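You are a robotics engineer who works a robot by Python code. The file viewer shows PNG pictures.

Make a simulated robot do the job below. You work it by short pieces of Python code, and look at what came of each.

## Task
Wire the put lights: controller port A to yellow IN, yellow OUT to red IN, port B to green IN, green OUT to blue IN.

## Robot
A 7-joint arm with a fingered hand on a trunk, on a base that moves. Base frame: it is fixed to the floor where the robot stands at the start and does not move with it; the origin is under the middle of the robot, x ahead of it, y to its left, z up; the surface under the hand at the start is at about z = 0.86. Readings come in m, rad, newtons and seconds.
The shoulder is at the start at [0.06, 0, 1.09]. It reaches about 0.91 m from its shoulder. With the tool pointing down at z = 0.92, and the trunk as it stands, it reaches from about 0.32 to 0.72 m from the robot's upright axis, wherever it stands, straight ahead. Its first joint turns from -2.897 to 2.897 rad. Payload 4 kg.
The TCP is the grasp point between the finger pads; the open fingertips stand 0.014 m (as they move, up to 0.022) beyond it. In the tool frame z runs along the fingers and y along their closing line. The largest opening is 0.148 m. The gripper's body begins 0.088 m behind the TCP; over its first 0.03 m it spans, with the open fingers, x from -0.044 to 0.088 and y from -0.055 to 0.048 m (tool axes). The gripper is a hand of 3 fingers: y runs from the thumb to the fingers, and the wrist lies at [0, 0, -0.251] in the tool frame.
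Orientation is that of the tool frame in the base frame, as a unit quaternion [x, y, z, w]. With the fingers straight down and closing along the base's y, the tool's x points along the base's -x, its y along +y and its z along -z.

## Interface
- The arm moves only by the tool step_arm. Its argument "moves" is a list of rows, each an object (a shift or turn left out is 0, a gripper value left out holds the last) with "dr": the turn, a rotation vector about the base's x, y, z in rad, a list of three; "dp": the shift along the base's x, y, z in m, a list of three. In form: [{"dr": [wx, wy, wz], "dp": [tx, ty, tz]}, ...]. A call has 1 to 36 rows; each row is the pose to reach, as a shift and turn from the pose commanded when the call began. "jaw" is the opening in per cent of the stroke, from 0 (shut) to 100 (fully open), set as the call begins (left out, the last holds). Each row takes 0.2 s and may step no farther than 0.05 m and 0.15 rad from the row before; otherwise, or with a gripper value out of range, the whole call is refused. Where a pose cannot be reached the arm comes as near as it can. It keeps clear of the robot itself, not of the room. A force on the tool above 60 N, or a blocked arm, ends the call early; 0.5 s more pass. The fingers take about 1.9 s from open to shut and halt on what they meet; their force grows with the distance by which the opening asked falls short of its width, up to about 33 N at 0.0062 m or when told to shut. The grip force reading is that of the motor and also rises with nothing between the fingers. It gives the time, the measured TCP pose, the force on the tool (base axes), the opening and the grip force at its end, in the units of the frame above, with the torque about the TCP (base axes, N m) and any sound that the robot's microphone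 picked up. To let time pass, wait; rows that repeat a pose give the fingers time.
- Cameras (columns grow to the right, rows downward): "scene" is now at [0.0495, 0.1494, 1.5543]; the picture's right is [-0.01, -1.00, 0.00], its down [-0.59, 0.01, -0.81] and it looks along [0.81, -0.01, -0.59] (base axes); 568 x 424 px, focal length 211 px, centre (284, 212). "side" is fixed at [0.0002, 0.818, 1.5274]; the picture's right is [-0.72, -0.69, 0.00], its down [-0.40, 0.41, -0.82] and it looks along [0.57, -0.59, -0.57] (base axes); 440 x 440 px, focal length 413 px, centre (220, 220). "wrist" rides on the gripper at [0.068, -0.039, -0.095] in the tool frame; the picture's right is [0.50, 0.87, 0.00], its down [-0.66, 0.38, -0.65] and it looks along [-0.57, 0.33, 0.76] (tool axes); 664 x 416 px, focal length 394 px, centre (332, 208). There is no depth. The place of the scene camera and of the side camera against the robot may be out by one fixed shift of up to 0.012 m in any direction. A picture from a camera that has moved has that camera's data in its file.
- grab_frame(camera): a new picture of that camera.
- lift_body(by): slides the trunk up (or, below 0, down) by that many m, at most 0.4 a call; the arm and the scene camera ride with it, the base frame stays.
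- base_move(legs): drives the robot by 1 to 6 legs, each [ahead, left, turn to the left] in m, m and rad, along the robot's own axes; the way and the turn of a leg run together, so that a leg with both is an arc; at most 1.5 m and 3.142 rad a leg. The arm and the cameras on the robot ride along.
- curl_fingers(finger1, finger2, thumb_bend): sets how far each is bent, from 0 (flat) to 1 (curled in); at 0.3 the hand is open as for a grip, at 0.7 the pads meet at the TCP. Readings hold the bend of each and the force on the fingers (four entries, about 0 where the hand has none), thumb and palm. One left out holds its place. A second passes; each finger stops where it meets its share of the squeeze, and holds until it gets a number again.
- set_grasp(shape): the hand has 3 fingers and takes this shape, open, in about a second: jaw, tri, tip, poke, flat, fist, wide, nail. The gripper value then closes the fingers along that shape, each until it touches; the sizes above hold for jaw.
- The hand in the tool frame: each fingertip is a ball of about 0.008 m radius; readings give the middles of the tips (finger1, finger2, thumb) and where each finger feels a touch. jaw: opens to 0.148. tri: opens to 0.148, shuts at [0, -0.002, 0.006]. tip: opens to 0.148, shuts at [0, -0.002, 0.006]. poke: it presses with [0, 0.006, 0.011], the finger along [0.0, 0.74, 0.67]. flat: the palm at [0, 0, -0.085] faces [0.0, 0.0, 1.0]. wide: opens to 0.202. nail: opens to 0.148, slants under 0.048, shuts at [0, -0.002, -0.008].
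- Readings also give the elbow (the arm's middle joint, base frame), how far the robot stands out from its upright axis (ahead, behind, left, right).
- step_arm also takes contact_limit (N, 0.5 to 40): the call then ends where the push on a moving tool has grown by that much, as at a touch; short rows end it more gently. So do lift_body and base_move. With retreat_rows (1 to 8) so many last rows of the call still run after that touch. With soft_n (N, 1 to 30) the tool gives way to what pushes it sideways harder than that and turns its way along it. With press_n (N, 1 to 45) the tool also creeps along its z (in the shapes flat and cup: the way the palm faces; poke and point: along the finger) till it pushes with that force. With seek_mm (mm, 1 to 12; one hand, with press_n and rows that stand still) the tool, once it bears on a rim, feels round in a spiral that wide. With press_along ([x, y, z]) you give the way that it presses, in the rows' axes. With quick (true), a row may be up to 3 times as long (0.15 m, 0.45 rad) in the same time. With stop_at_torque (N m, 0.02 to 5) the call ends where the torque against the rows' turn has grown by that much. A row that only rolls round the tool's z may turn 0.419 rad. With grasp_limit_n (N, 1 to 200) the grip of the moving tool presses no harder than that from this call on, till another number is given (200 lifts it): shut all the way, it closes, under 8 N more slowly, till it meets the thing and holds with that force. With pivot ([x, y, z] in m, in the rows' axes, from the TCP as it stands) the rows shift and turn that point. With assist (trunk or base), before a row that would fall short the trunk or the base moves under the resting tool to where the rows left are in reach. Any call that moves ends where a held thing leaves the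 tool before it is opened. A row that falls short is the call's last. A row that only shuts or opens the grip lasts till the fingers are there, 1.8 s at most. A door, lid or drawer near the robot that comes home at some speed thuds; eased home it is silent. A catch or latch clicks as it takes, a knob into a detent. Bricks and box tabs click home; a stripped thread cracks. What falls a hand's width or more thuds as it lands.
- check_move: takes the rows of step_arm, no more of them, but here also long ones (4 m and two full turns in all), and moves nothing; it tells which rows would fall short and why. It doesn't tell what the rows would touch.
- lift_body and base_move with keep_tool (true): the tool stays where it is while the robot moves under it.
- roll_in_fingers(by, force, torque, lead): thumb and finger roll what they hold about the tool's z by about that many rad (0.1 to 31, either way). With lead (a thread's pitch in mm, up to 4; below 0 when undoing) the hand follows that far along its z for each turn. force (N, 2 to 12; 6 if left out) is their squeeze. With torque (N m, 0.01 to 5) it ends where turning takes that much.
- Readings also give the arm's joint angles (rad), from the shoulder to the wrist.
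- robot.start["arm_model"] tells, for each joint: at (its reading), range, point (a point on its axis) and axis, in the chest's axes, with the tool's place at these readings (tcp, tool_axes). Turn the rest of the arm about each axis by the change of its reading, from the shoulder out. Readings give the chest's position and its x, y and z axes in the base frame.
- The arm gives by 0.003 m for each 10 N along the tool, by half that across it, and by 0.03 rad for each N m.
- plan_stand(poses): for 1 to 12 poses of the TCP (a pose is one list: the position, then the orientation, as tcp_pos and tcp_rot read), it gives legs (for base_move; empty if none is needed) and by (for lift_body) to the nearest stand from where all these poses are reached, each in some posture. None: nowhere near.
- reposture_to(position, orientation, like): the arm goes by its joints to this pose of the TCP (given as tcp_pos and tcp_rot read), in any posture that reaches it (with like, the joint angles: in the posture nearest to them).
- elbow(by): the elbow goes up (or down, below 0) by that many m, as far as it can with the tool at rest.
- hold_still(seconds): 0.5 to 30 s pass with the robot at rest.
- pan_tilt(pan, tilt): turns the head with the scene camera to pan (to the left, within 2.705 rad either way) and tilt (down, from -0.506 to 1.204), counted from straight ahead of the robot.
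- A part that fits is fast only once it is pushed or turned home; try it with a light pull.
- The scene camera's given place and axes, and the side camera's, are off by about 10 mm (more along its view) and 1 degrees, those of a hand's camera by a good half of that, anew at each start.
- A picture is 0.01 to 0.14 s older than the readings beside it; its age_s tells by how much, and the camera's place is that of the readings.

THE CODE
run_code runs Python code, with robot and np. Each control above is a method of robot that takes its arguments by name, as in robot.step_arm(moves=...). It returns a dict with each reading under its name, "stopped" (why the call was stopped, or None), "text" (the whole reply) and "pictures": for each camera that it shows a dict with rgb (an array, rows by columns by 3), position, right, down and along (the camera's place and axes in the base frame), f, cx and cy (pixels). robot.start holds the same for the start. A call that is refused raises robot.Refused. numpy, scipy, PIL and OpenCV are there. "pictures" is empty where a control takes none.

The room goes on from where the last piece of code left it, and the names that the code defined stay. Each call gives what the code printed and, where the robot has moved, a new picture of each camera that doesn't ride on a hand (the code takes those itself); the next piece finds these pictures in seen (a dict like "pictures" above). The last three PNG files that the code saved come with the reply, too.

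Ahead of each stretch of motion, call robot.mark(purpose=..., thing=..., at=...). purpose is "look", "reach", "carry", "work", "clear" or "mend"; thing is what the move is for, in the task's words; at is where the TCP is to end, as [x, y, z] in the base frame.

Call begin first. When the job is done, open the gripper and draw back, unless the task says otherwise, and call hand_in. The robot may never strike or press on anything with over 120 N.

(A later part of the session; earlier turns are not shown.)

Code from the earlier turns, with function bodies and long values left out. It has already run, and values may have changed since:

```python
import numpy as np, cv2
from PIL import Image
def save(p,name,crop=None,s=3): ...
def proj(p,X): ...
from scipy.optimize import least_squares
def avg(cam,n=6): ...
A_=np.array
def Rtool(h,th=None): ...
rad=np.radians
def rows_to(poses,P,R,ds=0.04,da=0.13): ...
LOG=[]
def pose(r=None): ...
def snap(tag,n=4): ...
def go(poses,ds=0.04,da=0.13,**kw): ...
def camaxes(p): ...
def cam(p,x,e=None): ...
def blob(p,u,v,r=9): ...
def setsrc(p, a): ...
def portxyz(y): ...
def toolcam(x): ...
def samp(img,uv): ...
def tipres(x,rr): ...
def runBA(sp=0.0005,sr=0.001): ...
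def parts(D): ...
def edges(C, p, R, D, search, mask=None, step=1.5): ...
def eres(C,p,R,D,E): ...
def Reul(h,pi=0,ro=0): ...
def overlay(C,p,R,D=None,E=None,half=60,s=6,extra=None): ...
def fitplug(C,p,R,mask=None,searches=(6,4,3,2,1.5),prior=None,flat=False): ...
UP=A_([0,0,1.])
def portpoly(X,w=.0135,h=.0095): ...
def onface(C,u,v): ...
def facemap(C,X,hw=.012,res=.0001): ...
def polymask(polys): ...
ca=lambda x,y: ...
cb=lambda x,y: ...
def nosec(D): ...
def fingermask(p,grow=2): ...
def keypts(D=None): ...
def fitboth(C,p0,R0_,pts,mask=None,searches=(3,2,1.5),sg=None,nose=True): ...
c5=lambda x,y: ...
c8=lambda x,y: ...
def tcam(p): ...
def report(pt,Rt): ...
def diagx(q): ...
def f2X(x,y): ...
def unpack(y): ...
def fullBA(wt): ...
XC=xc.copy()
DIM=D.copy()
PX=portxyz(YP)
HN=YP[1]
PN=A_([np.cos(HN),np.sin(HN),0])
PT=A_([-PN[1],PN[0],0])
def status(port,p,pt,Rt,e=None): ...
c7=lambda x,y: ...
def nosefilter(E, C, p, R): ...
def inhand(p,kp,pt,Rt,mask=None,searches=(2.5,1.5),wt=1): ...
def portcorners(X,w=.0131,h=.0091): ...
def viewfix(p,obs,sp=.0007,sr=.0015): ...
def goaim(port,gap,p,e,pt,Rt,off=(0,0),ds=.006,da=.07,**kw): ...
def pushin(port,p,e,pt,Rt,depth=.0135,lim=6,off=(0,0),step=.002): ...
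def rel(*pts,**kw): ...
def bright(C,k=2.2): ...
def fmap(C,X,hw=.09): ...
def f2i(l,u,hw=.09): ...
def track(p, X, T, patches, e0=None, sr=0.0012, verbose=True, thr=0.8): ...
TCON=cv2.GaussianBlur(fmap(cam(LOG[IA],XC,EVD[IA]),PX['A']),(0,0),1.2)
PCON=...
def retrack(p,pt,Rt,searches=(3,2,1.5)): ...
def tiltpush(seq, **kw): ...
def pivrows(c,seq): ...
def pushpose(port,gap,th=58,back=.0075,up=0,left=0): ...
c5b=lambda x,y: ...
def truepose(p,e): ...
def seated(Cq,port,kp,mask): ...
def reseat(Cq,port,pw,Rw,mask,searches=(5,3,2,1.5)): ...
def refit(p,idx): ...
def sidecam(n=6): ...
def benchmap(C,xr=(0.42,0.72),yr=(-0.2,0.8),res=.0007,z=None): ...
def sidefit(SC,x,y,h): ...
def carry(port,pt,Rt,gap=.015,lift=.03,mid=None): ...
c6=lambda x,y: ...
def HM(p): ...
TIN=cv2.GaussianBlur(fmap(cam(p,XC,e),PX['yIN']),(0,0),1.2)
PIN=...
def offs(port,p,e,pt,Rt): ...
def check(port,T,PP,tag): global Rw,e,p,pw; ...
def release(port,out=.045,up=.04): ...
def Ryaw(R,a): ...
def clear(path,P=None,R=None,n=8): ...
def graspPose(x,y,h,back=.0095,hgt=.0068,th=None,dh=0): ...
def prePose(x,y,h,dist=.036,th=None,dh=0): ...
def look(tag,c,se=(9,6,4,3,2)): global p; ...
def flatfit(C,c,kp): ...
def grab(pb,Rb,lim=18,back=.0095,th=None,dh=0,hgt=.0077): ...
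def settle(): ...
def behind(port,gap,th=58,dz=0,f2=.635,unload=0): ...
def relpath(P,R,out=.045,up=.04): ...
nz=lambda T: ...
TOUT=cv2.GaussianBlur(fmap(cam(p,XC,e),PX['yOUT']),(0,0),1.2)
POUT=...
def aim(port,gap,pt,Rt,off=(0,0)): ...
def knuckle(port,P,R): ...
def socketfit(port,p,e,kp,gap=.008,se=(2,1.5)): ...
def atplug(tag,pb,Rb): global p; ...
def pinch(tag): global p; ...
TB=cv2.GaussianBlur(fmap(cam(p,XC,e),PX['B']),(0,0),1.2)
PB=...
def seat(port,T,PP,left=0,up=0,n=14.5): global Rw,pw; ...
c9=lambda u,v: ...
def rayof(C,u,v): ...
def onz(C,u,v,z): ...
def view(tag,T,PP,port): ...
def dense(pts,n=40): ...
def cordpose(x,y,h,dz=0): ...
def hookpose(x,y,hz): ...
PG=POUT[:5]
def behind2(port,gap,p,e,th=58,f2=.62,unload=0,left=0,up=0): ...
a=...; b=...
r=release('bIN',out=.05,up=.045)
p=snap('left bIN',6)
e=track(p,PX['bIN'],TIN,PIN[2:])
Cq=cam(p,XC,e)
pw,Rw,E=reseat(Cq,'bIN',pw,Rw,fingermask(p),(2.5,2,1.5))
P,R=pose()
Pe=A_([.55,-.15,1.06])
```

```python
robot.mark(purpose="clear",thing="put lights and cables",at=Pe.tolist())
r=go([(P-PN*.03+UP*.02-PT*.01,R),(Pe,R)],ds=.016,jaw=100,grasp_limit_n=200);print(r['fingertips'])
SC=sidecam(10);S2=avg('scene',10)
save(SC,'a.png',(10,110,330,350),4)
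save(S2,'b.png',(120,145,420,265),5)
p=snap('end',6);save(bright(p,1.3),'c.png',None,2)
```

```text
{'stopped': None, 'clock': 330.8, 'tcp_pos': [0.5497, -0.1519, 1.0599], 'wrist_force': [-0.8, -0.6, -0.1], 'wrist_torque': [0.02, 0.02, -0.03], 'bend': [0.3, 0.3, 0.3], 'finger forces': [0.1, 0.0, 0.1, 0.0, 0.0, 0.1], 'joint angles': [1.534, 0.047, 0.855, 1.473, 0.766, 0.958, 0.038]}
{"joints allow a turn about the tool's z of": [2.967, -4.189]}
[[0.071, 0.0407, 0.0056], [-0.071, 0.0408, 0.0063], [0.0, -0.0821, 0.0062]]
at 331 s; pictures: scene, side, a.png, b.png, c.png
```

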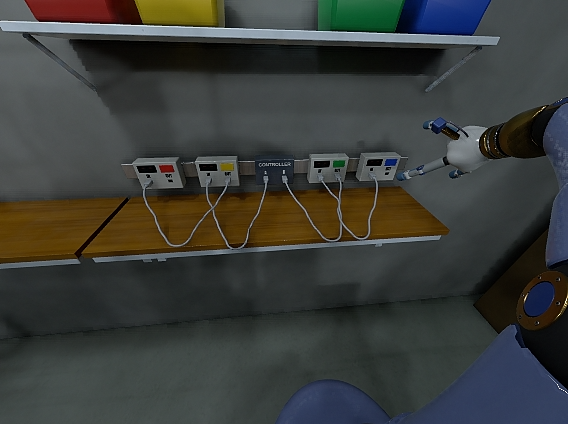

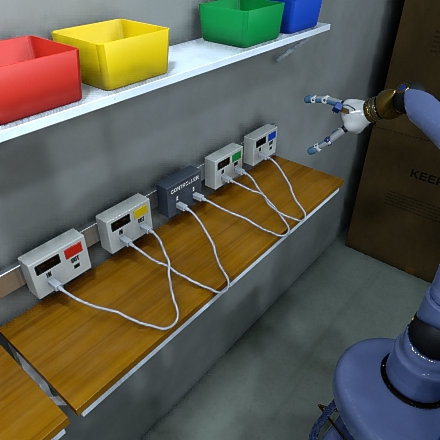

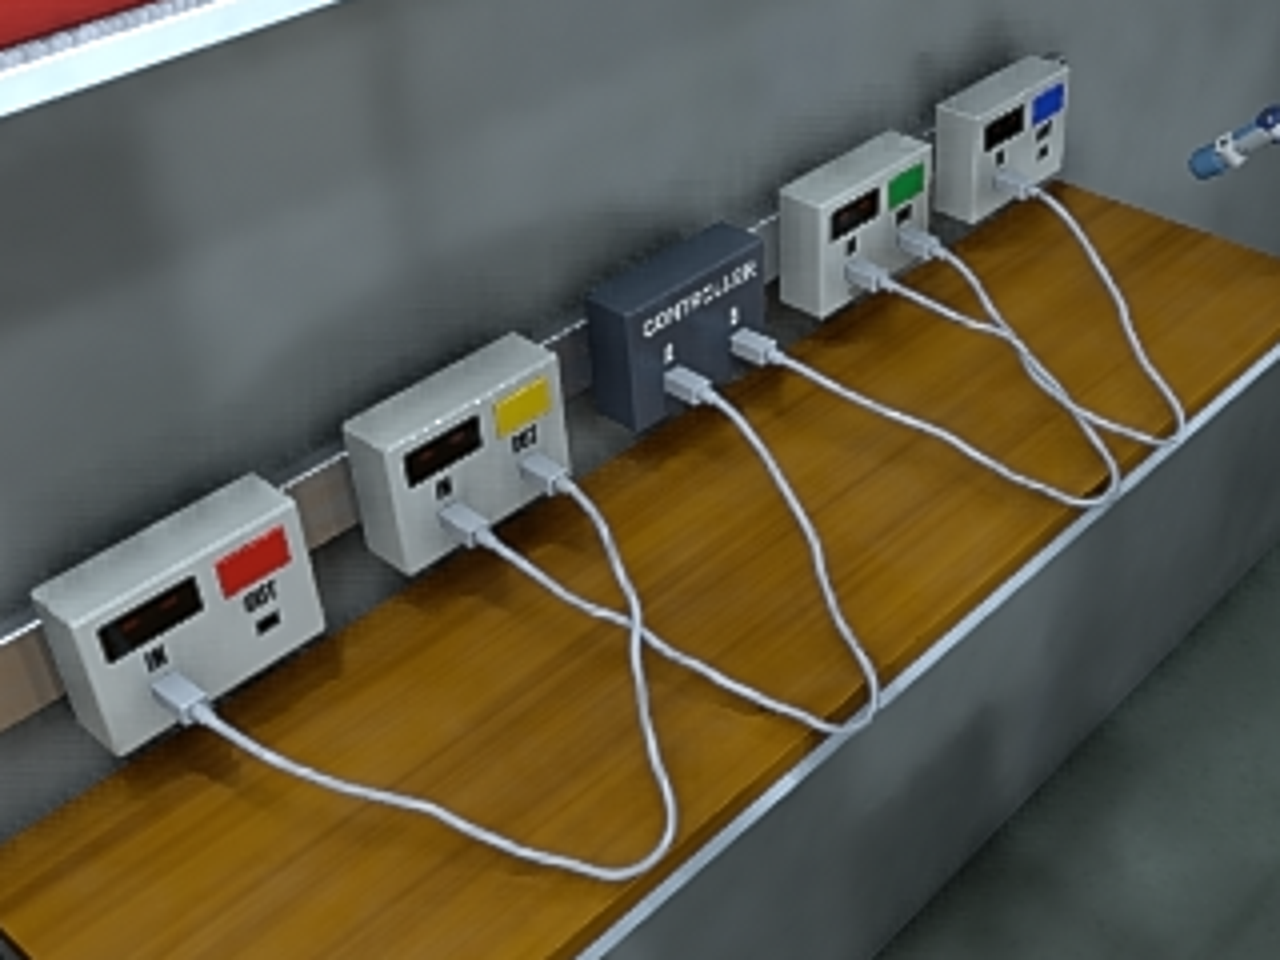

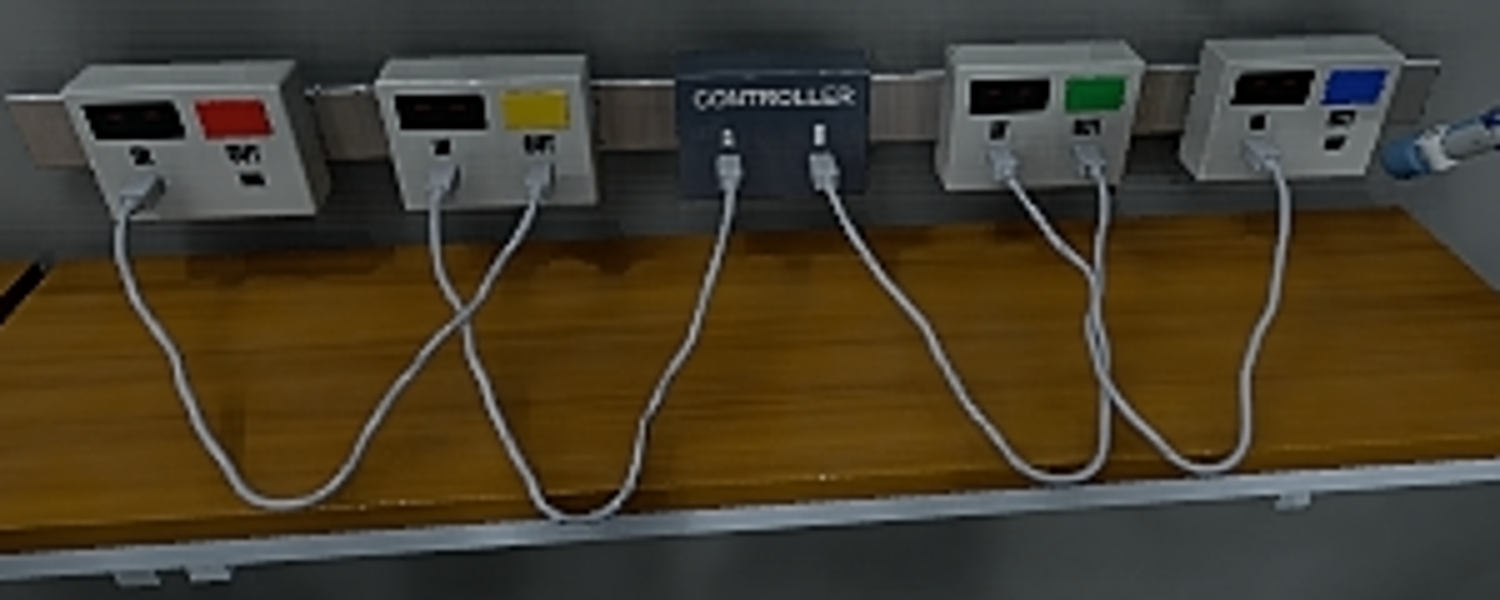

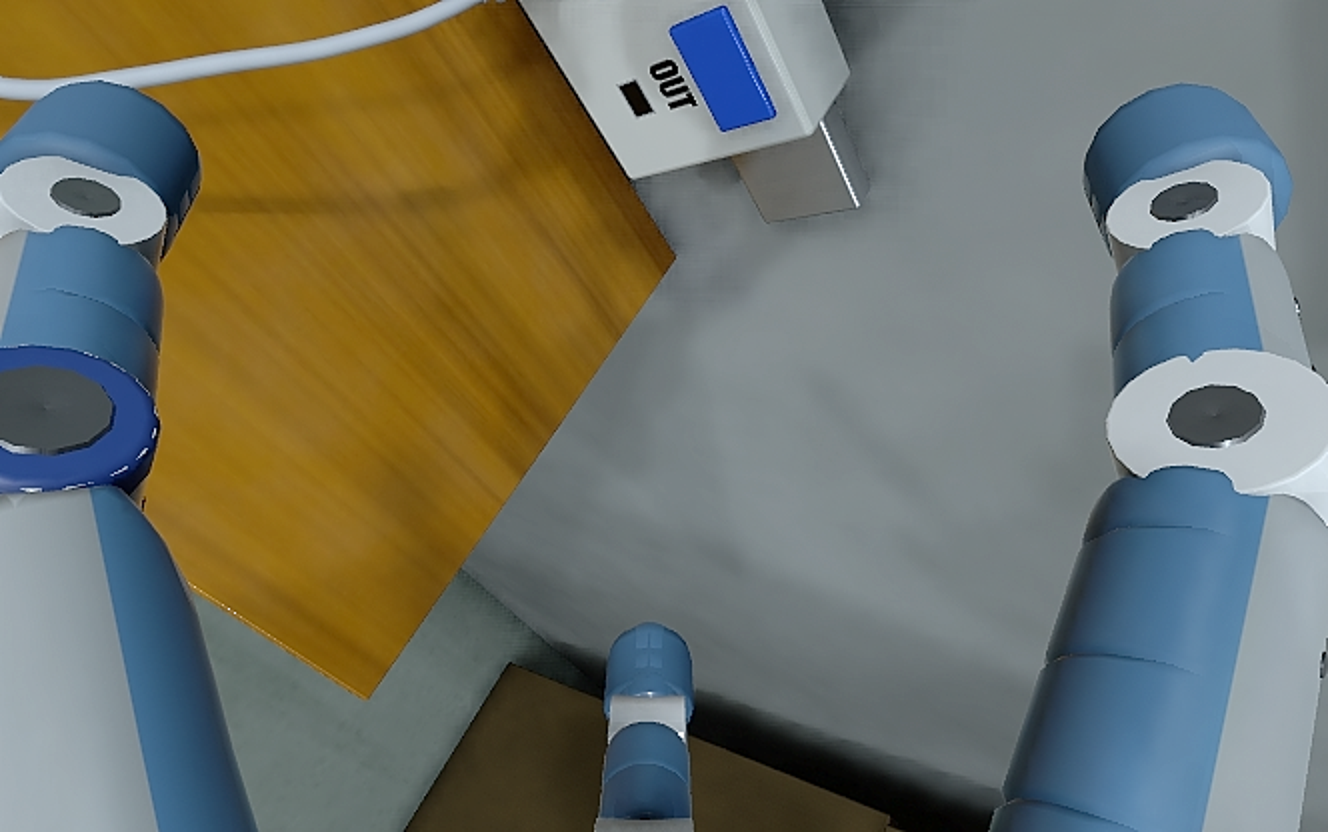

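```python
SC=sidecam(16);tiles=[]
for k in ['A','yIN','yOUT','redIN','B','gIN','gOUT','bIN']:
    pw,Rw=PX[k]-PN*(.0003+DIM[0]/2),Reul(HN)
    im=overlay(SC,pw,Rw,half=16,s=11).copy();cv2.putText(im,k,(6,20),0,.7,(0,255,255),2);tiles.append(im[:352,:352])
    F=lambda y:(pw-PN*y[0],Rw);x=np.zeros(1)
    for se in (1.5,1):
        E=edges(SC,*F(x),DIM,se,None);E=E[E[:,0]!=1]
        x=least_squares(lambda y:np.r_[eres(SC,*F(y),DIM,E),y/.01],x,loss='soft_l1',f_scale=.3,x_scale=.001).x
    print(k,'out by mm',round(x[0]*1e3,1),len(E))
Image.fromarray(np.vstack([np.hstack(tiles[:4]),np.hstack(tiles[4:])])).save('a.png')
```

```text
A out by mm 0.4 13
yIN out by mm 3.4 15
yOUT out by mm 1.4 12
redIN out by mm 2.3 16
B out by mm 2.0 11
gIN out by mm -1.3 9
gOUT out by mm 0.0 8
bIN out by mm 0.0 8
at 331 s; pictures: a.png
```

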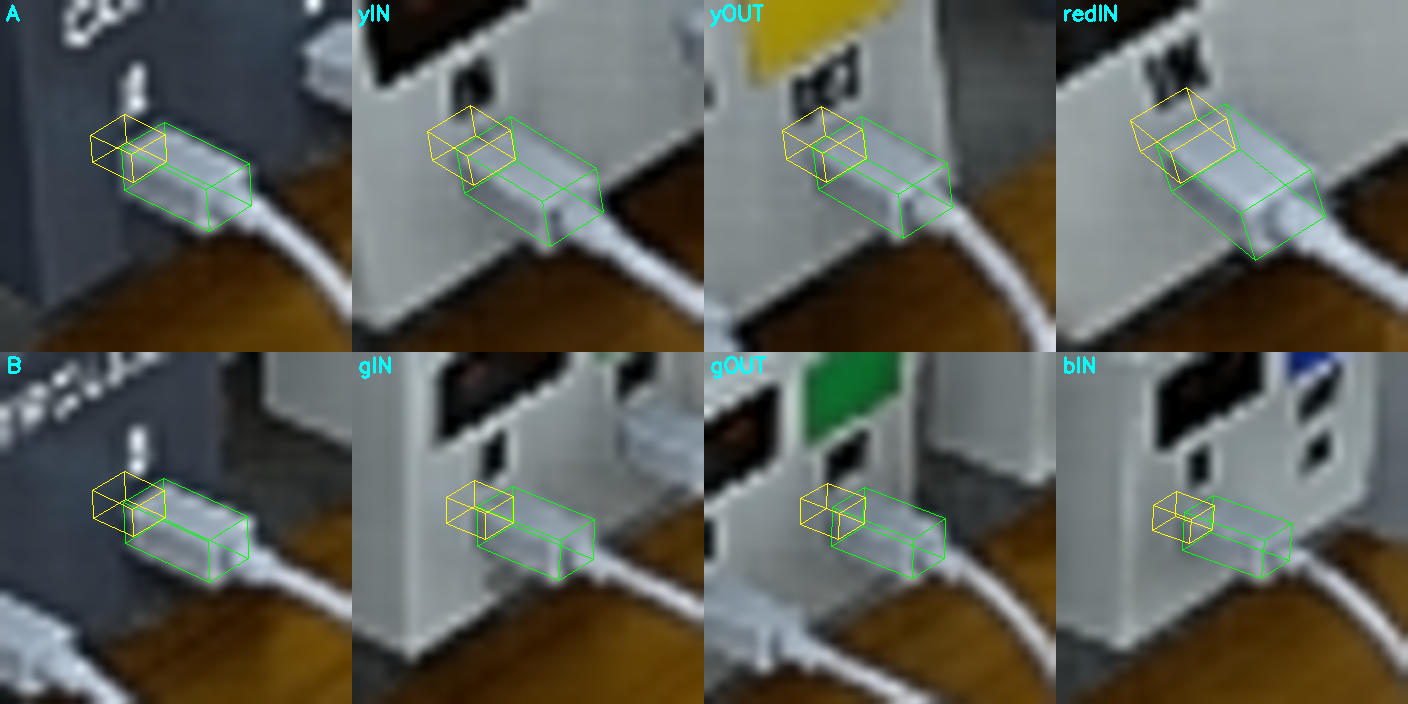

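```python
found={}
def scan(n,v,d=0):
    if isinstance(v,dict):
        if 'rgb' in v and getattr(v['rgb'],'shape',None)==(440,440,3): found[n]=v
        elif d<3:
            for k,w in list(v.items()): scan(n+'.'+str(k),w,d+1)
    elif isinstance(v,(list,tuple)) and d<2 and len(v)<300:
        for i,w in enumerate(v): scan(n+'[%d]'%i,w,d+1)
for n,v in list(globals().items()):
    if n not in('found','__builtins__'): scan(n,v)
print(list(found))
print([q_['tag'] for q_ in LOG if any(s in q_['tag'] for s in('left','seat','pass','base'))])
# rectified views: top face and left side of each plug
rows=[]
for k in ['redIN','yIN','yOUT','A','B','gIN','gOUT','bIN']:
    s=np.arange(.012,-.05,-.0001);t=np.arange(.016,-.016,-.0001)
    X=PX[k]+PN*s[None,:,None]+PT*t[:,None,None]+UP*DIM[2]/2
    u=proj(SC,X.reshape(-1,3)).reshape(len(t),len(s),2).astype(np.float32)
    im=cv2.remap(SC['rgb'].astype(np.float32),u[...,0],u[...,1],cv2.INTER_CUBIC).clip(0,255).astype(np.uint8).copy()
    for s0 in(0,-DIM[0]):
        i=int((.012-s0)/.0001);cv2.line(im,(i,0),(i,60),(0,255,0),1);cv2.line(im,(i,260),(i,320),(0,255,0),1)
    cv2.putText(im,k,(4,18),0,.6,(0,255,255),2);rows.append(im)
Image.fromarray(np.hstack([np.vstack(rows[:4]),np.vstack(rows[4:])])).save('a.png')
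```

```text
['seen.side', 'P0.side', 'cams[1]', 'CB[1]', 'Sa', 'Sb', 'SC', 'SC_', 'V']
['base1', 'seat A', 'seat A2', 'seat yIN', 'left yIN', 'seat redIN', 'seat redIN2', 'seat yOUT', 'left yOUT', 'pass A', 'seat A3', 'left A2', 'base2', 'seat B', 'left B', 'seat gIN', 'left gIN', 'seat gOUT', 'seat gOUT2', 'left gOUT', 'seat bIN', 'seat bIN2', 'left bIN']
at 331 s; pictures: a.png
```

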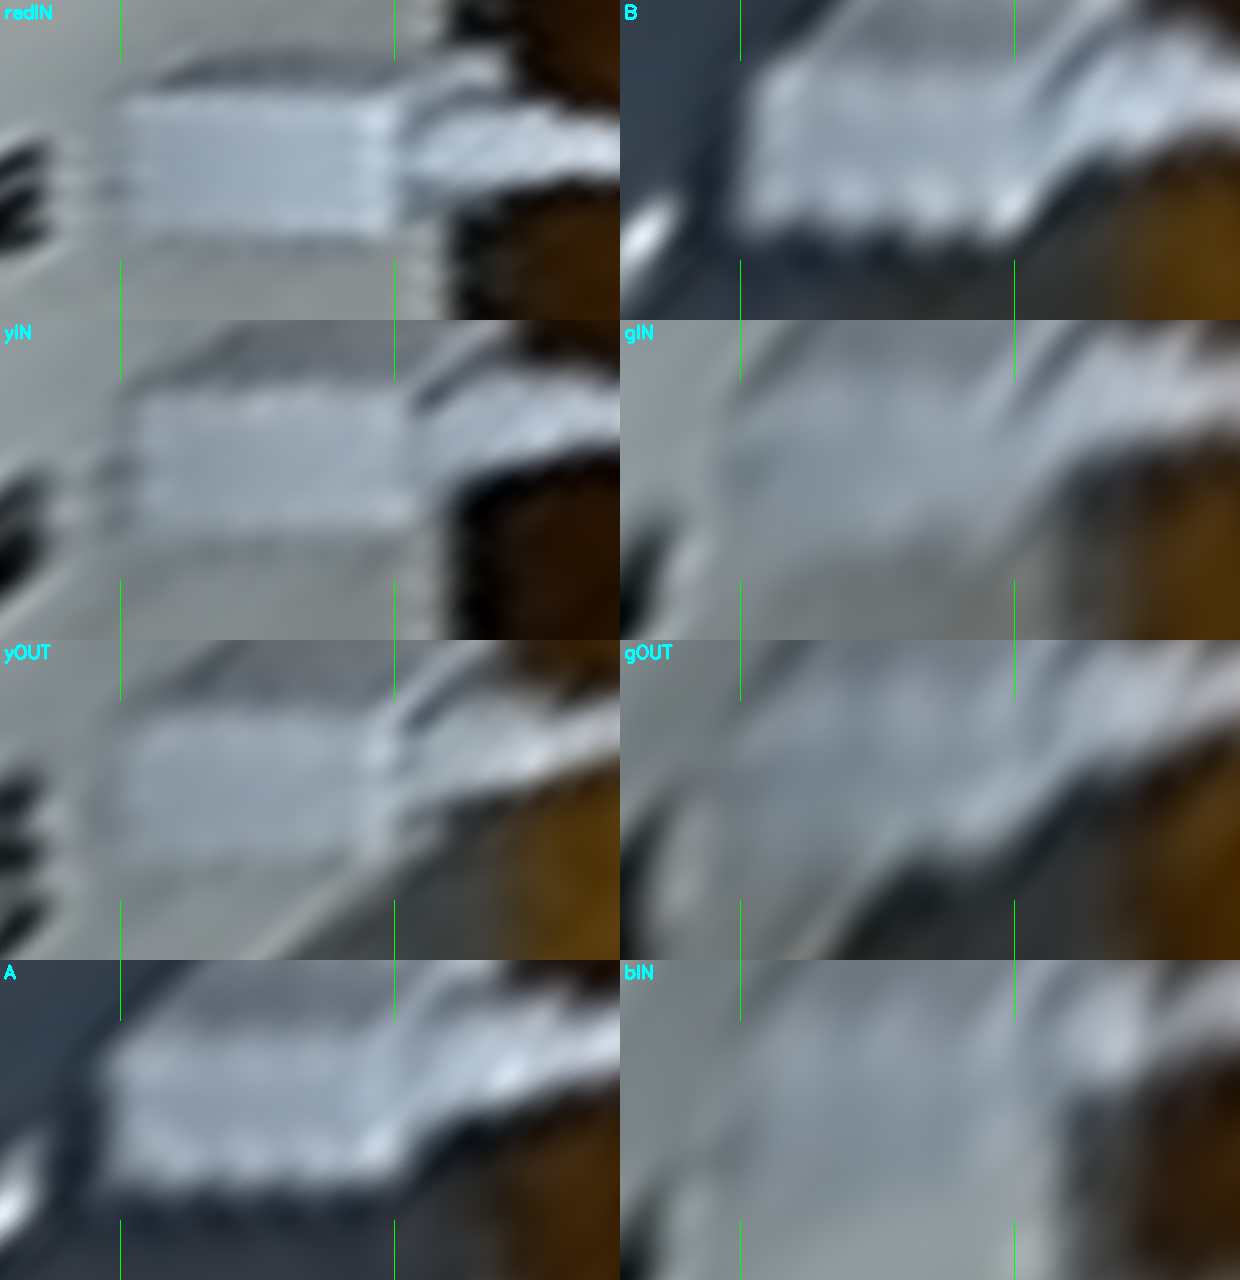

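```python
def rect(C,k,lab):
    s=np.arange(.012,-.05,-.00013);t=np.arange(.014,-.014,-.00013)
    X=PX[k]+PN*s[None,:,None]+PT*t[:,None,None]+UP*DIM[2]/2
    u=proj(SC,X.reshape(-1,3)).reshape(len(t),len(s),2).astype(np.float32)
    im=cv2.remap(C['rgb'].astype(np.float32),u[...,0],u[...,1],cv2.INTER_CUBIC).clip(0,255).astype(np.uint8).copy()
    for s0 in(0,-DIM[0]):
        i=int((.012-s0)/.00013);cv2.line(im,(i,0),(i,40),(0,255,0),1);cv2.line(im,(i,175),(i,216),(0,255,0),1)
    cv2.putText(im,lab+' '+k,(4,18),0,.6,(0,255,255),2);return im
Image.fromarray(np.vstack([np.hstack([rect(found[n],k,n) for k in('yIN','A','B')]) for n in('Sa','Sb','SC_','V','SC')])).save('a.png')
tiles=[]
for tag,k,T,PP in(('left yIN','yIN',TIN,PIN[2:]),('left B','B',TB,PB),('left A2','A',TCON,PCON),('left gIN','gIN',TIN,PIN[2:])):
    q_=[x for x in LOG if x['tag']==tag][-1]
    try:
        e_=track(q_,PX[k],T,PP);Cq=cam(q_,XC,e_)
        a,b,E=reseat(Cq,k,PX[k]-PN*(.0007+DIM[0]/2),Reul(HN),fingermask(q_),(2.5,2,1.5))
        tiles.append(overlay(bright(Cq,1.4),a,b,E=E,half=45,s=6,extra=[portcorners(PX[k])]))
    except Exception as ex: print(tag,ex)
Image.fromarray(np.vstack([np.hstack(tiles[:2]),np.hstack(tiles[2:])]) if len(tiles)==4 else np.hstack(tiles)).save('b.png')
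```

```text
track [0.99, 1.0, 0.99, 1.0, 0.97, 0.92] e [ 0.0005 -0.002  -0.0005 -0.     -0.     -0.0002] res [ 0.2 -0.2  0.4  0.5  0.  -0.3  0.1  0.  -0.1  0.  -0.5 -0. ]
nose in,left,up [10.4  0.2 -0. ] body gap 0.7 [-0.954  -2.0627  0.6172] 0.16052739313946152
track [0.05, 0.03, -0.03, 0.99, 1.0, 0.99, 0.99, 0.99] e [ 0.0001  0.     -0.0001  0.0001 -0.     -0.    ] res [-0.1 -0.3  0.1  0.1  0.1  0.1  0.1  0.2 -0.2 -0.1]
nose in,left,up [10.7  0.4  0.1] body gap 0.4 [-0.0437  0.2215  0.6965] 0.09899906993118646
track [1.0, 1.0, 0.99, 0.99, 0.99, 0.99, 0.05, 0.07, -0.05] e [-0.0001 -0.0012  0.0005  0.     -0.0001 -0.0002] res [ 0.1 -0.  -0.   0.   0.1  0.  -0.   0.  -0.1  0.1  0.  -0. ]
nose in,left,up [10.7  0.3  0.3] body gap 0.4 [0.1754 0.2155 1.9506] 0.11770672628133116
track [0.99, 0.99, 0.99, 1.0, 0.97, 0.95] e [ 0.0013 -0.0002 -0.0002  0.     -0.0001  0.    ] res [ 0.4 -0.3  0.1  0.2  0.2 -0.2 -0.2 -0.1 -0.1  0.  -0.3  0.3]
nose in,left,up [11.7 -0.1 -0.9] body gap -0.6 [ 0.1827 -1.054  -0.8615] 0.2519816014976022
at 331 s; pictures: a.png, b.png
```

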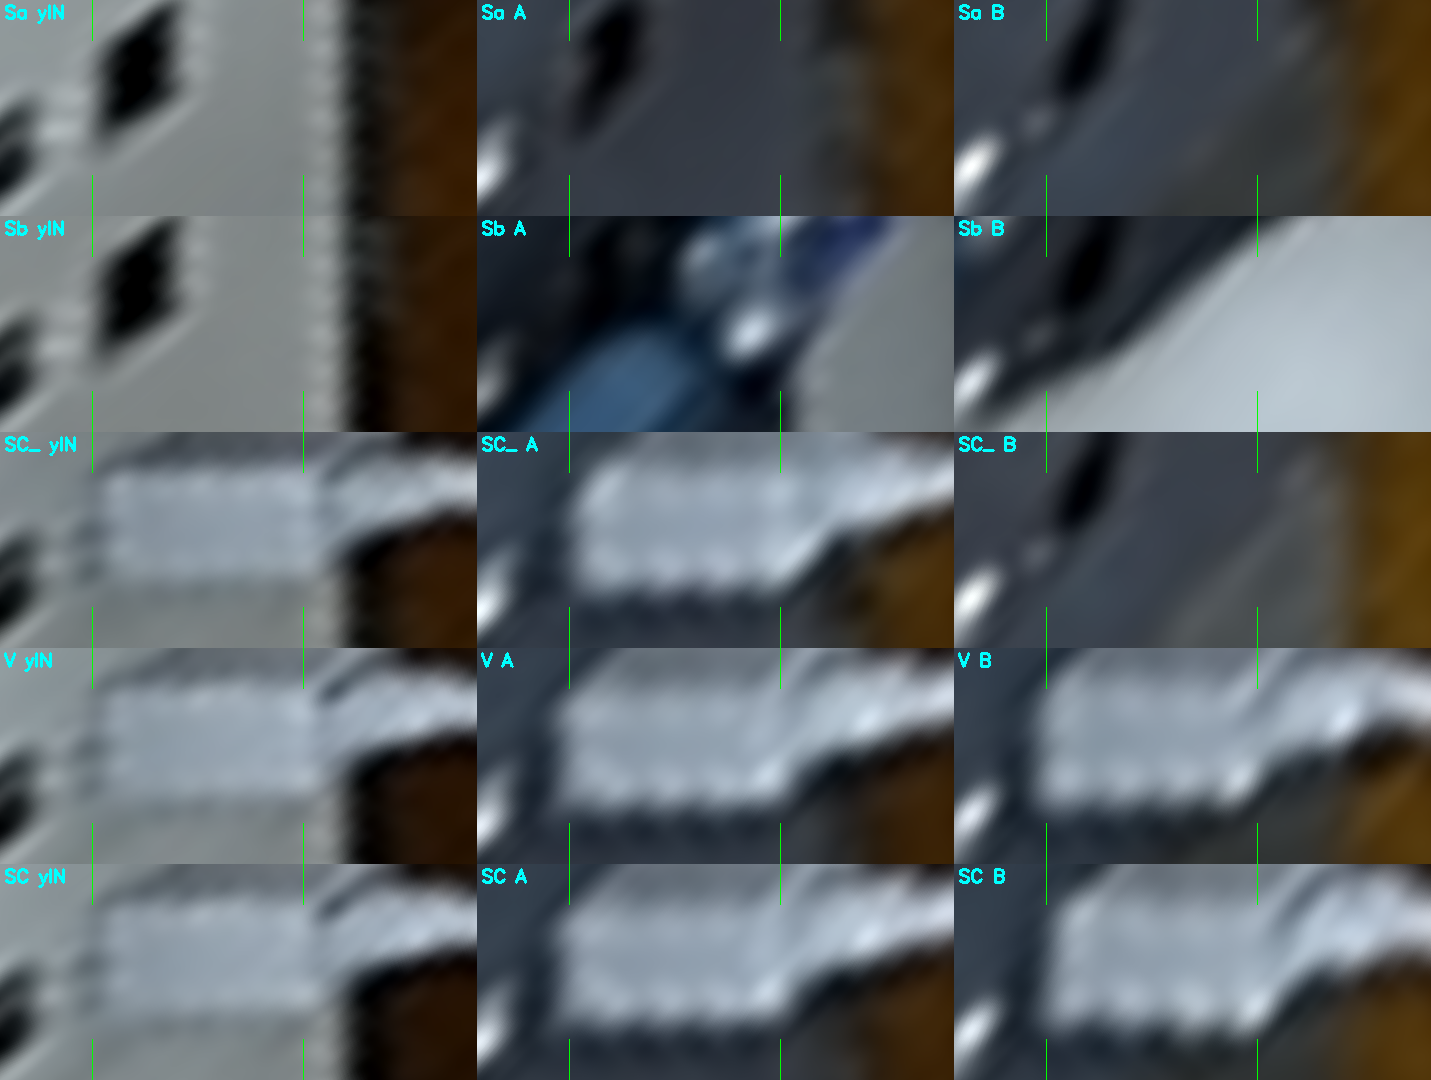

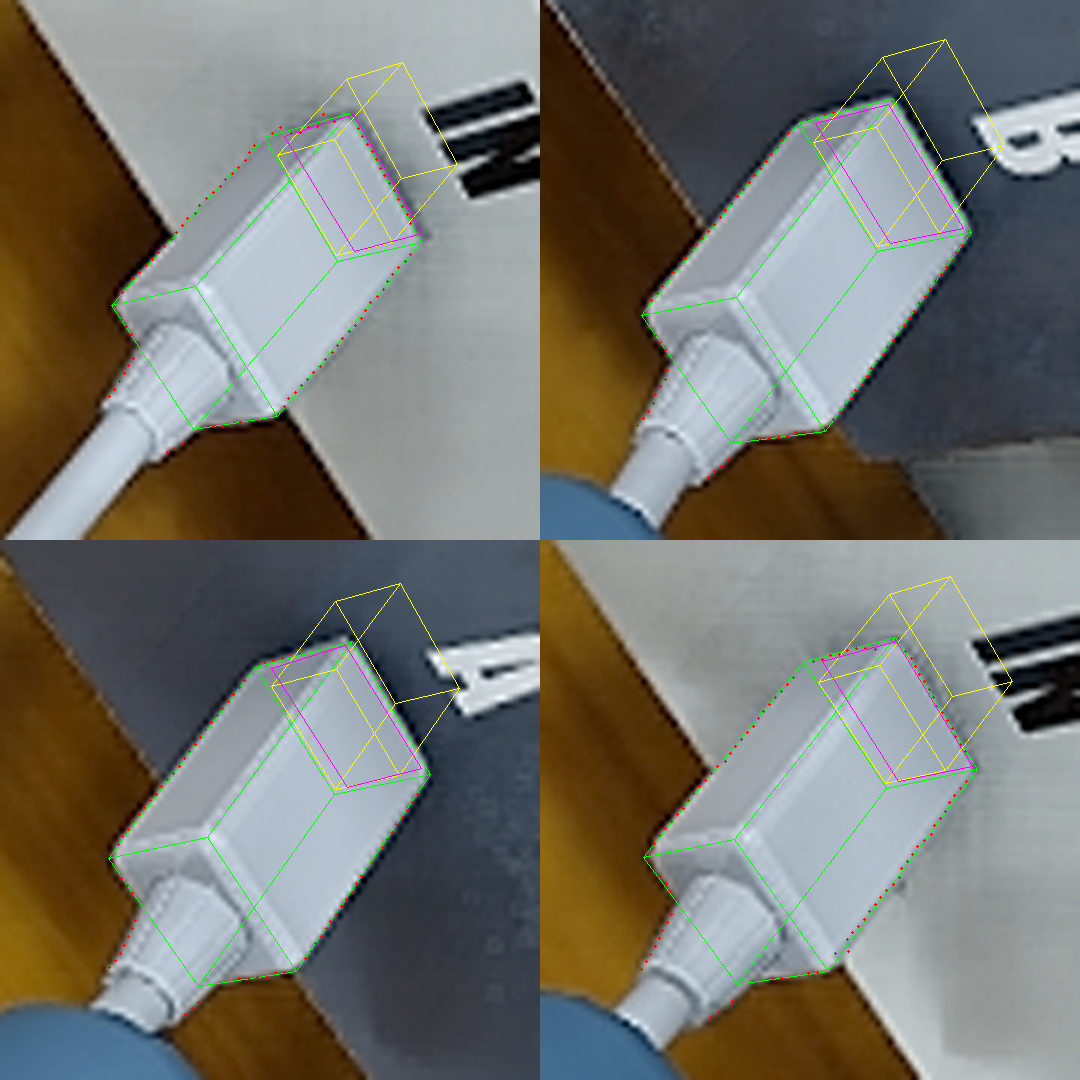

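```python
Image.fromarray(cv2.resize(found['SC_']['rgb'].astype(np.uint8)[110:350,10:330],None,fx=3,fy=3,interpolation=cv2.INTER_CUBIC)).save('a.png')
for tag,k,T,PP,g in(('seat A','A',TCON,PCON,.003),('seat A2','A',TCON,PCON,.0015),('pass A','A',TCON,PCON,.002),('behind A','A',TCON,PCON,.002),('seat A3','A',TCON,PCON,.0005),('seat yIN','yIN',TIN,PIN,.0007),('seat redIN','redIN',TIN,PIN,.003),('seat redIN2','redIN',TIN,PIN,.0007),('seat yOUT','yOUT',TOUT,POUT,.0007),('left yOUT','yOUT',TOUT,POUT,.0007),('seat B','B',TB,PB,.0005),('left gOUT','gOUT',TOUT,PG[2:],.0005)):
    q_=[x for x in LOG if x['tag']==tag][-1]
    try:
        e_=track(q_,PX[k],T,PP,verbose=False);Cq=cam(q_,XC,e_);print(tag,end=': ')
        reseat(Cq,k,PX[k]-PN*(g+DIM[0]/2),Reul(HN),fingermask(q_),(4,2.5,2,1.5))
    except Exception as ex: print(tag,ex)
q_=[x for x in LOG if x['tag']=='left yOUT'][-1];save(bright(q_,1.3),'b.png',None,2)
print([x['tag'] for x in LOG[:75]])
```

```text
seat A: nose in,left,up [ 6.2 -0.1  0.1] body gap 4.9 [-1.2598 -1.3765  0.3942] 0.08316556040750855
seat A2: nose in,left,up [ 9.8  0.1 -0.2] body gap 1.3 [-0.4493 -0.3717  0.6696] 0.11988544759480302
pass A: nose in,left,up [9.1 0.2 0.3] body gap 2.0 [-0.5601 -0.1481  0.7508] 0.07918431787309377
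behind A: nose in,left,up [9.2 0.2 0.3] body gap 1.9 [-0.2006 -0.6696  0.449 ] 0.1460992740445617
seat A3: nose in,left,up [11.9 -0.   0.1] body gap -0.8 [ 0.2313  0.6785 -0.0127] 0.07311801885674996
seat yIN: nose in,left,up [ 9.9 -0.3 -0. ] body gap 1.2 [-2.6589 -1.3688 -1.4776] 0.14230728411607285
seat redIN: nose in,left,up [10.3  0.   0. ] body gap 0.8 [1.8421 0.1333 0.1765] 0.2683437026779414
seat redIN2: nose in,left,up [10.2 -0.2  0.4] body gap 0.9 [-0.4067  1.8019  0.6666] 0.17896923525022795
seat yOUT: nose in,left,up [10.9 -0.6  0.1] body gap 0.2 [-0.4867 -0.729  -1.1273] 0.1081868339884835
left yOUT: nose in,left,up [11.6 -0.7 -0.5] body gap -0.5 [-0.3234 -1.3527 -1.2105] 0.18041202387348898
seat B: nose in,left,up [11.2  0.2 -0. ] body gap -0.1 [-0.3999  0.6157  0.1915] 0.05966206947762842
left gOUT: nose in,left,up [11.9 -0.2 -0.8] body gap -0.8 [ 1.5469 -1.586  -2.1181] 0.2580554256174463
['start', 'base1', 'high', 'low', 'pre c2a', 'at c2a', 'shut c2a', 'firm c2a', 'firm2 c2a', 'lift c2a', 'pre A', 'pre A2', 'near A', 'in A', 'in A2', 'back A', 'near A3', 'in A3', 'in A4', 'in A5', 'open A', 'regrip A', 'relief A', 'push A', 'open A2', 'boot A', 'boot A2', 'seat A', 'seat A2', 'pull A', 'pre c2b', 'at c2b', 'shut c2b', 'pre yIN', 'pre yIN2', 'near yIN', 'near yIN2', 'in yIN', 'push yIN', 'behind yIN', 'boot yIN', 'seat yIN', 'left yIN', 'pre c1a', 'at c1a', 'shut c1a', 'shut c1a2', 'shut c1a3', 'c1a_again', 'c1a_open', 'shut c1a4', 'c1a_even', 'shut c1a5', 'firm c1a', 'pre redIN', 'near redIN', 'in redIN', 'push redIN', 'behind redIN', 'seat redIN', 'seat redIN2', 'pre c1b', 'at c1b', 'shut c1b', 'even c1b', 'even c1b2', 'even c1b3', 'shut c1b2', 'pre yOUT', 'near yOUT', 'in yOUT', 'in yOUT2', 'in yOUT3', 'firm yOUT', 'in yOUT4']
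at 331 s; pictures: a.png, b.png
```

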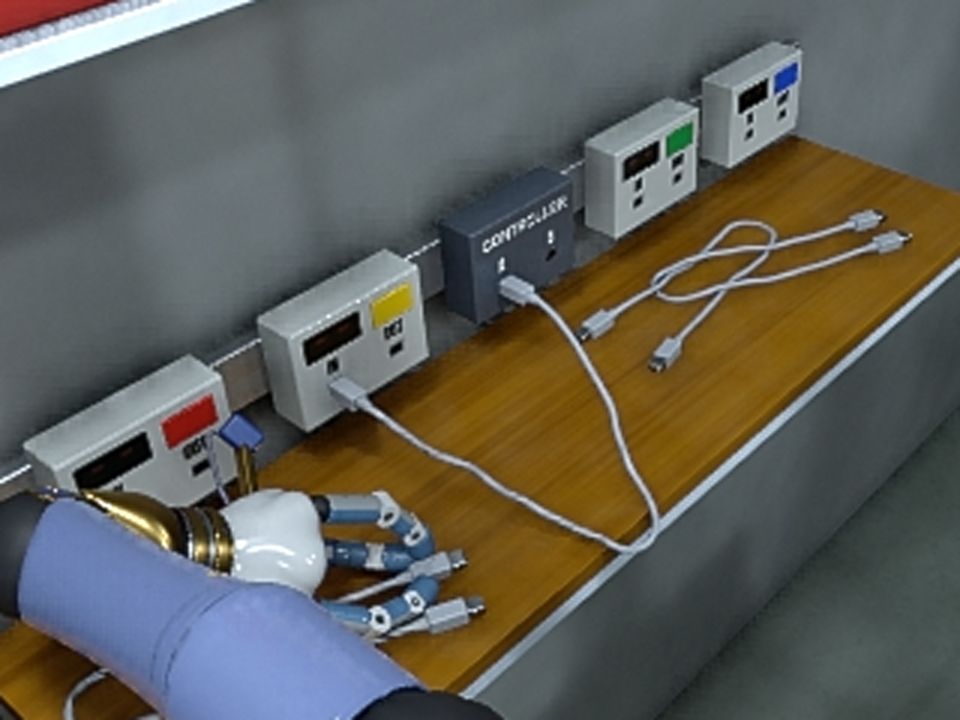

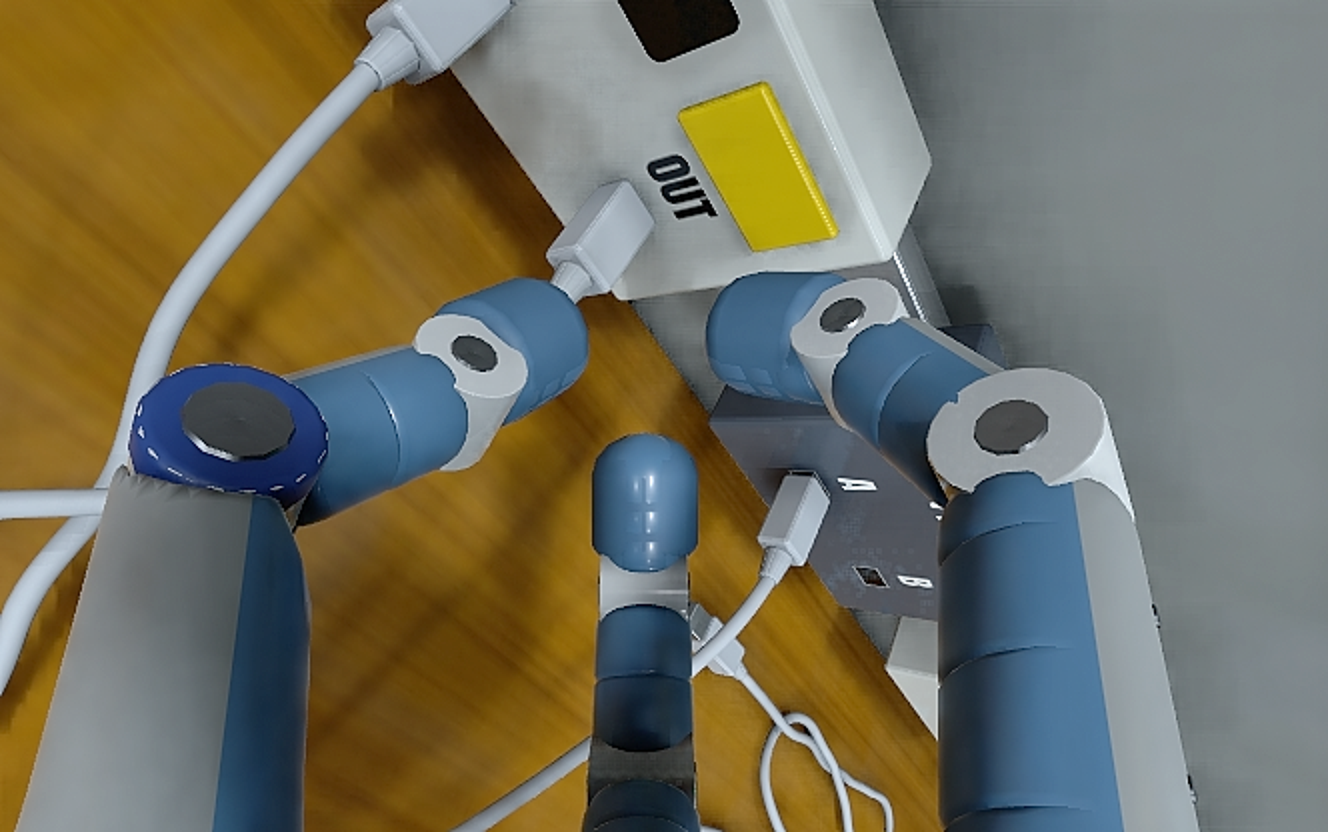

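```python
P,R=pose();Rp=Rtool(HN,rad(58))
PB_,RB_=pushpose('B',.002,th=58,back=.0095,left=-.0005)
P1=A_([.598,.068,1.002])
path=[(A_([.565,-.04,1.035]),Rp),(P1,Rp)]
full=path+[(PB_-PN*.05+UP*.045-PT*.03,Rp),(PB_-PN*.022+UP*.022,Rp),(PB_,Rp)]
t=robot.check_move(moves=rows_to(full,P,R,.03,.1))['text'];print(t[:300])
if t.startswith('every row'):
    robot.mark(purpose="mend",thing="plug in controller port B (crept out 2 mm)",at=PB_.tolist())
    r=go(path,ds=.03)
    p=snap('pass green',8);save(bright(p,1.3),'b.png',None,2)
    e=track(p,PX['gIN'],TIN,PIN[2:]);Cq=cam(p,XC,e);tiles=[]
    for k in('gIN','gOUT'):
        a,b,E=reseat(Cq,k,PX[k]-PN*(.0007+DIM[0]/2),Reul(HN),None,(3,2,1.5))
        tiles.append(overlay(bright(Cq,1.4),a,b,E=E,half=42,s=8,extra=[portcorners(PX[k])]))
    Image.fromarray(np.hstack(tiles)).save('a.png')
```

```text
every row is in reach
fingertips at the last pose, as now bent (base frame): [[0.687, 0.213, 1.018], [0.628, 0.137, 0.914], [0.617, 0.279, 0.914]]
{'stopped': None, 'clock': 332.9, 'tcp_pos': [0.5963, 0.0722, 1.0002], 'wrist_force': [0.1, 0.0, 0.3], 'wrist_torque': [0.0, 0.0, -0.01], 'bend': [0.3, 0.3, 0.3], 'finger forces': [0.0, 0.1, 0.0, 0.0, 0.0, 0.0], 'joint angles': [1.497, -0.367, 1.114, 1.812, 1.051, 0.686, 0.162]}
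{"joints allow a turn about the tool's z of": [2.967, -3.491]}
track [0.99, 0.32, 1.0, 1.0, 0.84, 0.93] e [ 0.0008 -0.002   0.0008 -0.     -0.0002 -0.0001] res [ 0.3 -0.1  0.1 -0.3 -0.1 -0.2 -0.3  0.2  0.2  0.4]
nose in,left,up [11.2  0.2 -0.3] body gap -0.1 [ 0.4651 -0.9275 -0.7642] 0.24783882686633874
nose in,left,up [11.2 -0.3 -0.6] body gap -0.1 [ 0.5765 -1.3517 -0.4083] 0.2495873440181725
at 333 s; pictures: scene, side, b.png, a.png
```

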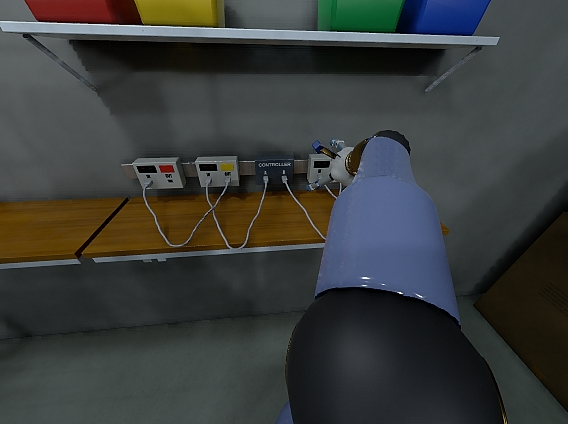

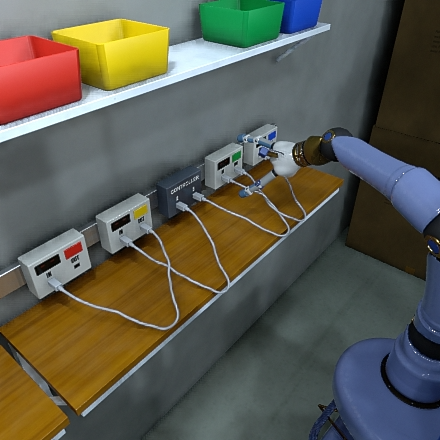

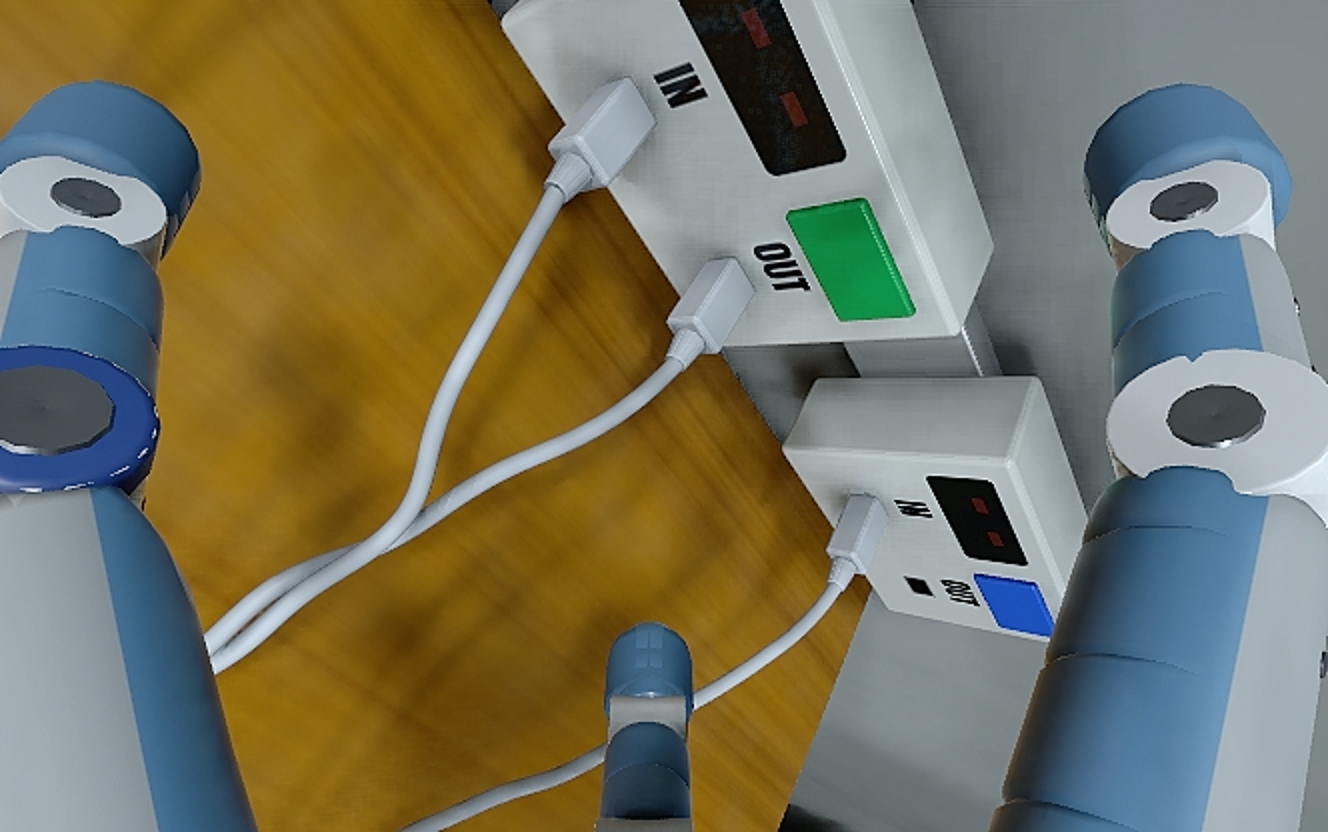

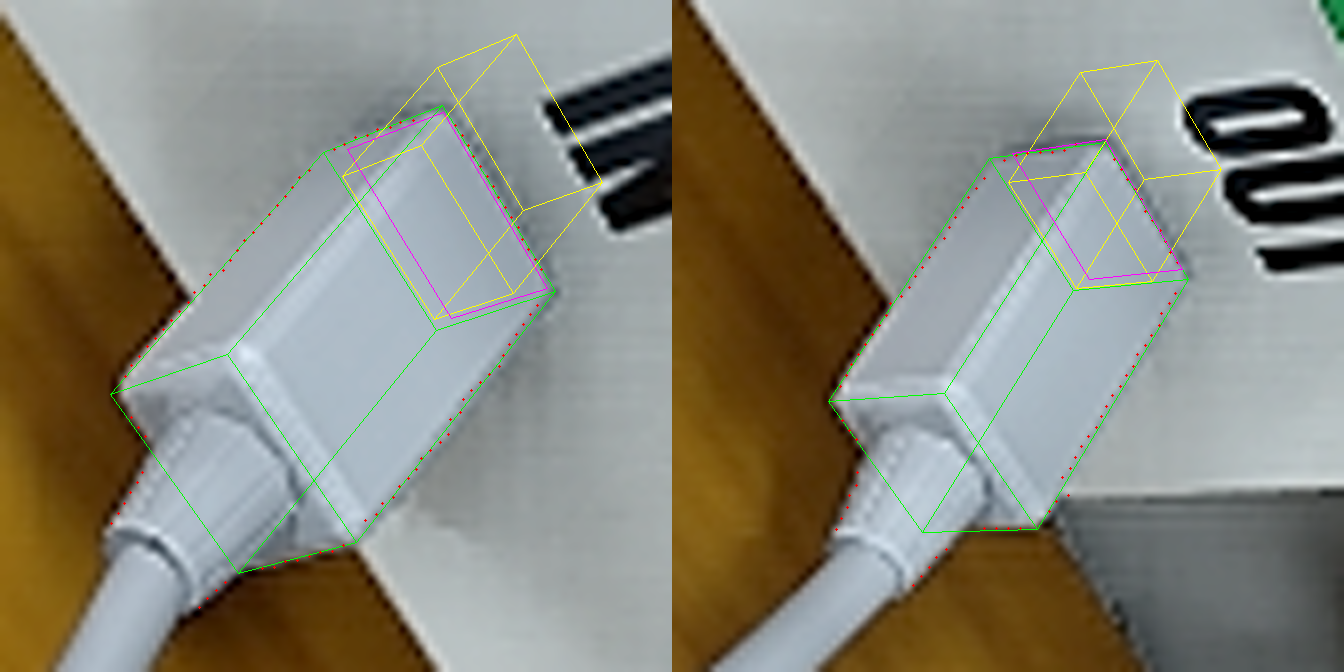

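```python
r=go([(PB_-PN*.04+UP*.045-PT*.035,Rp),(PB_-PN*.028+UP*.033-PT*.004,Rp),(PB_-PN*.016+UP*.02,Rp)],ds=.014,jaw=16.5,grasp_limit_n=9);print(r['fingertips'])
pw,Rw=PX['B']-PN*(.002+DIM[0]/2),Reul(HN)
check('B',TB,PB,'pass B')
```

```text
{'stopped': None, 'clock': 335.8, 'tcp_pos': [0.6256, 0.2024, 0.973], 'wrist_force': [0.2, 0.0, -0.2], 'wrist_torque': [0.0, -0.01, -0.01], 'bend': [0.65, 0.65, 0.62], 'finger forces': [0.0, 0.0, 0.1, 0.1, 0.1, 0.1], 'joint angles': [1.571, -0.592, 1.358, 1.747, 1.11, 0.623, 0.414]}
{"joints allow a turn about the tool's z of": [2.618, -4.538]}
[[0.0147, 0.0092, 0.0053], [-0.0148, 0.0088, 0.0044], [-0.0004, -0.0209, 0.0048]]
track [0.06, -0.1, -0.01, 0.99, 1.0, 1.0, 0.99, 1.0] e [ 0.      0.0003  0.0002  0.     -0.0001  0.    ] res [-0.  -0.2 -0.1 -0.1  0.   0.   0.1  0.1 -0.   0.1]
nose in,left,up [9.3 0.5 0.1] body gap 1.8 [ 2.7725 -0.1088 -0.2998] 0.09938356315207653
plug in V [-0.0039  0.0036  0.0492] yaw,pitch,roll deg [ 2.885   0.1017 -0.6347] nose V [-0.0051 -0.0095  0.0703]
  tip in plug frame [-0.0264 -0.0036  0.041 ]
  tip in plug frame [-0.0415 -0.017   0.0194]
  tip in plug frame [-0.0408  0.0159  0.0176]
at 336 s; pictures: scene, side, a.png
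```

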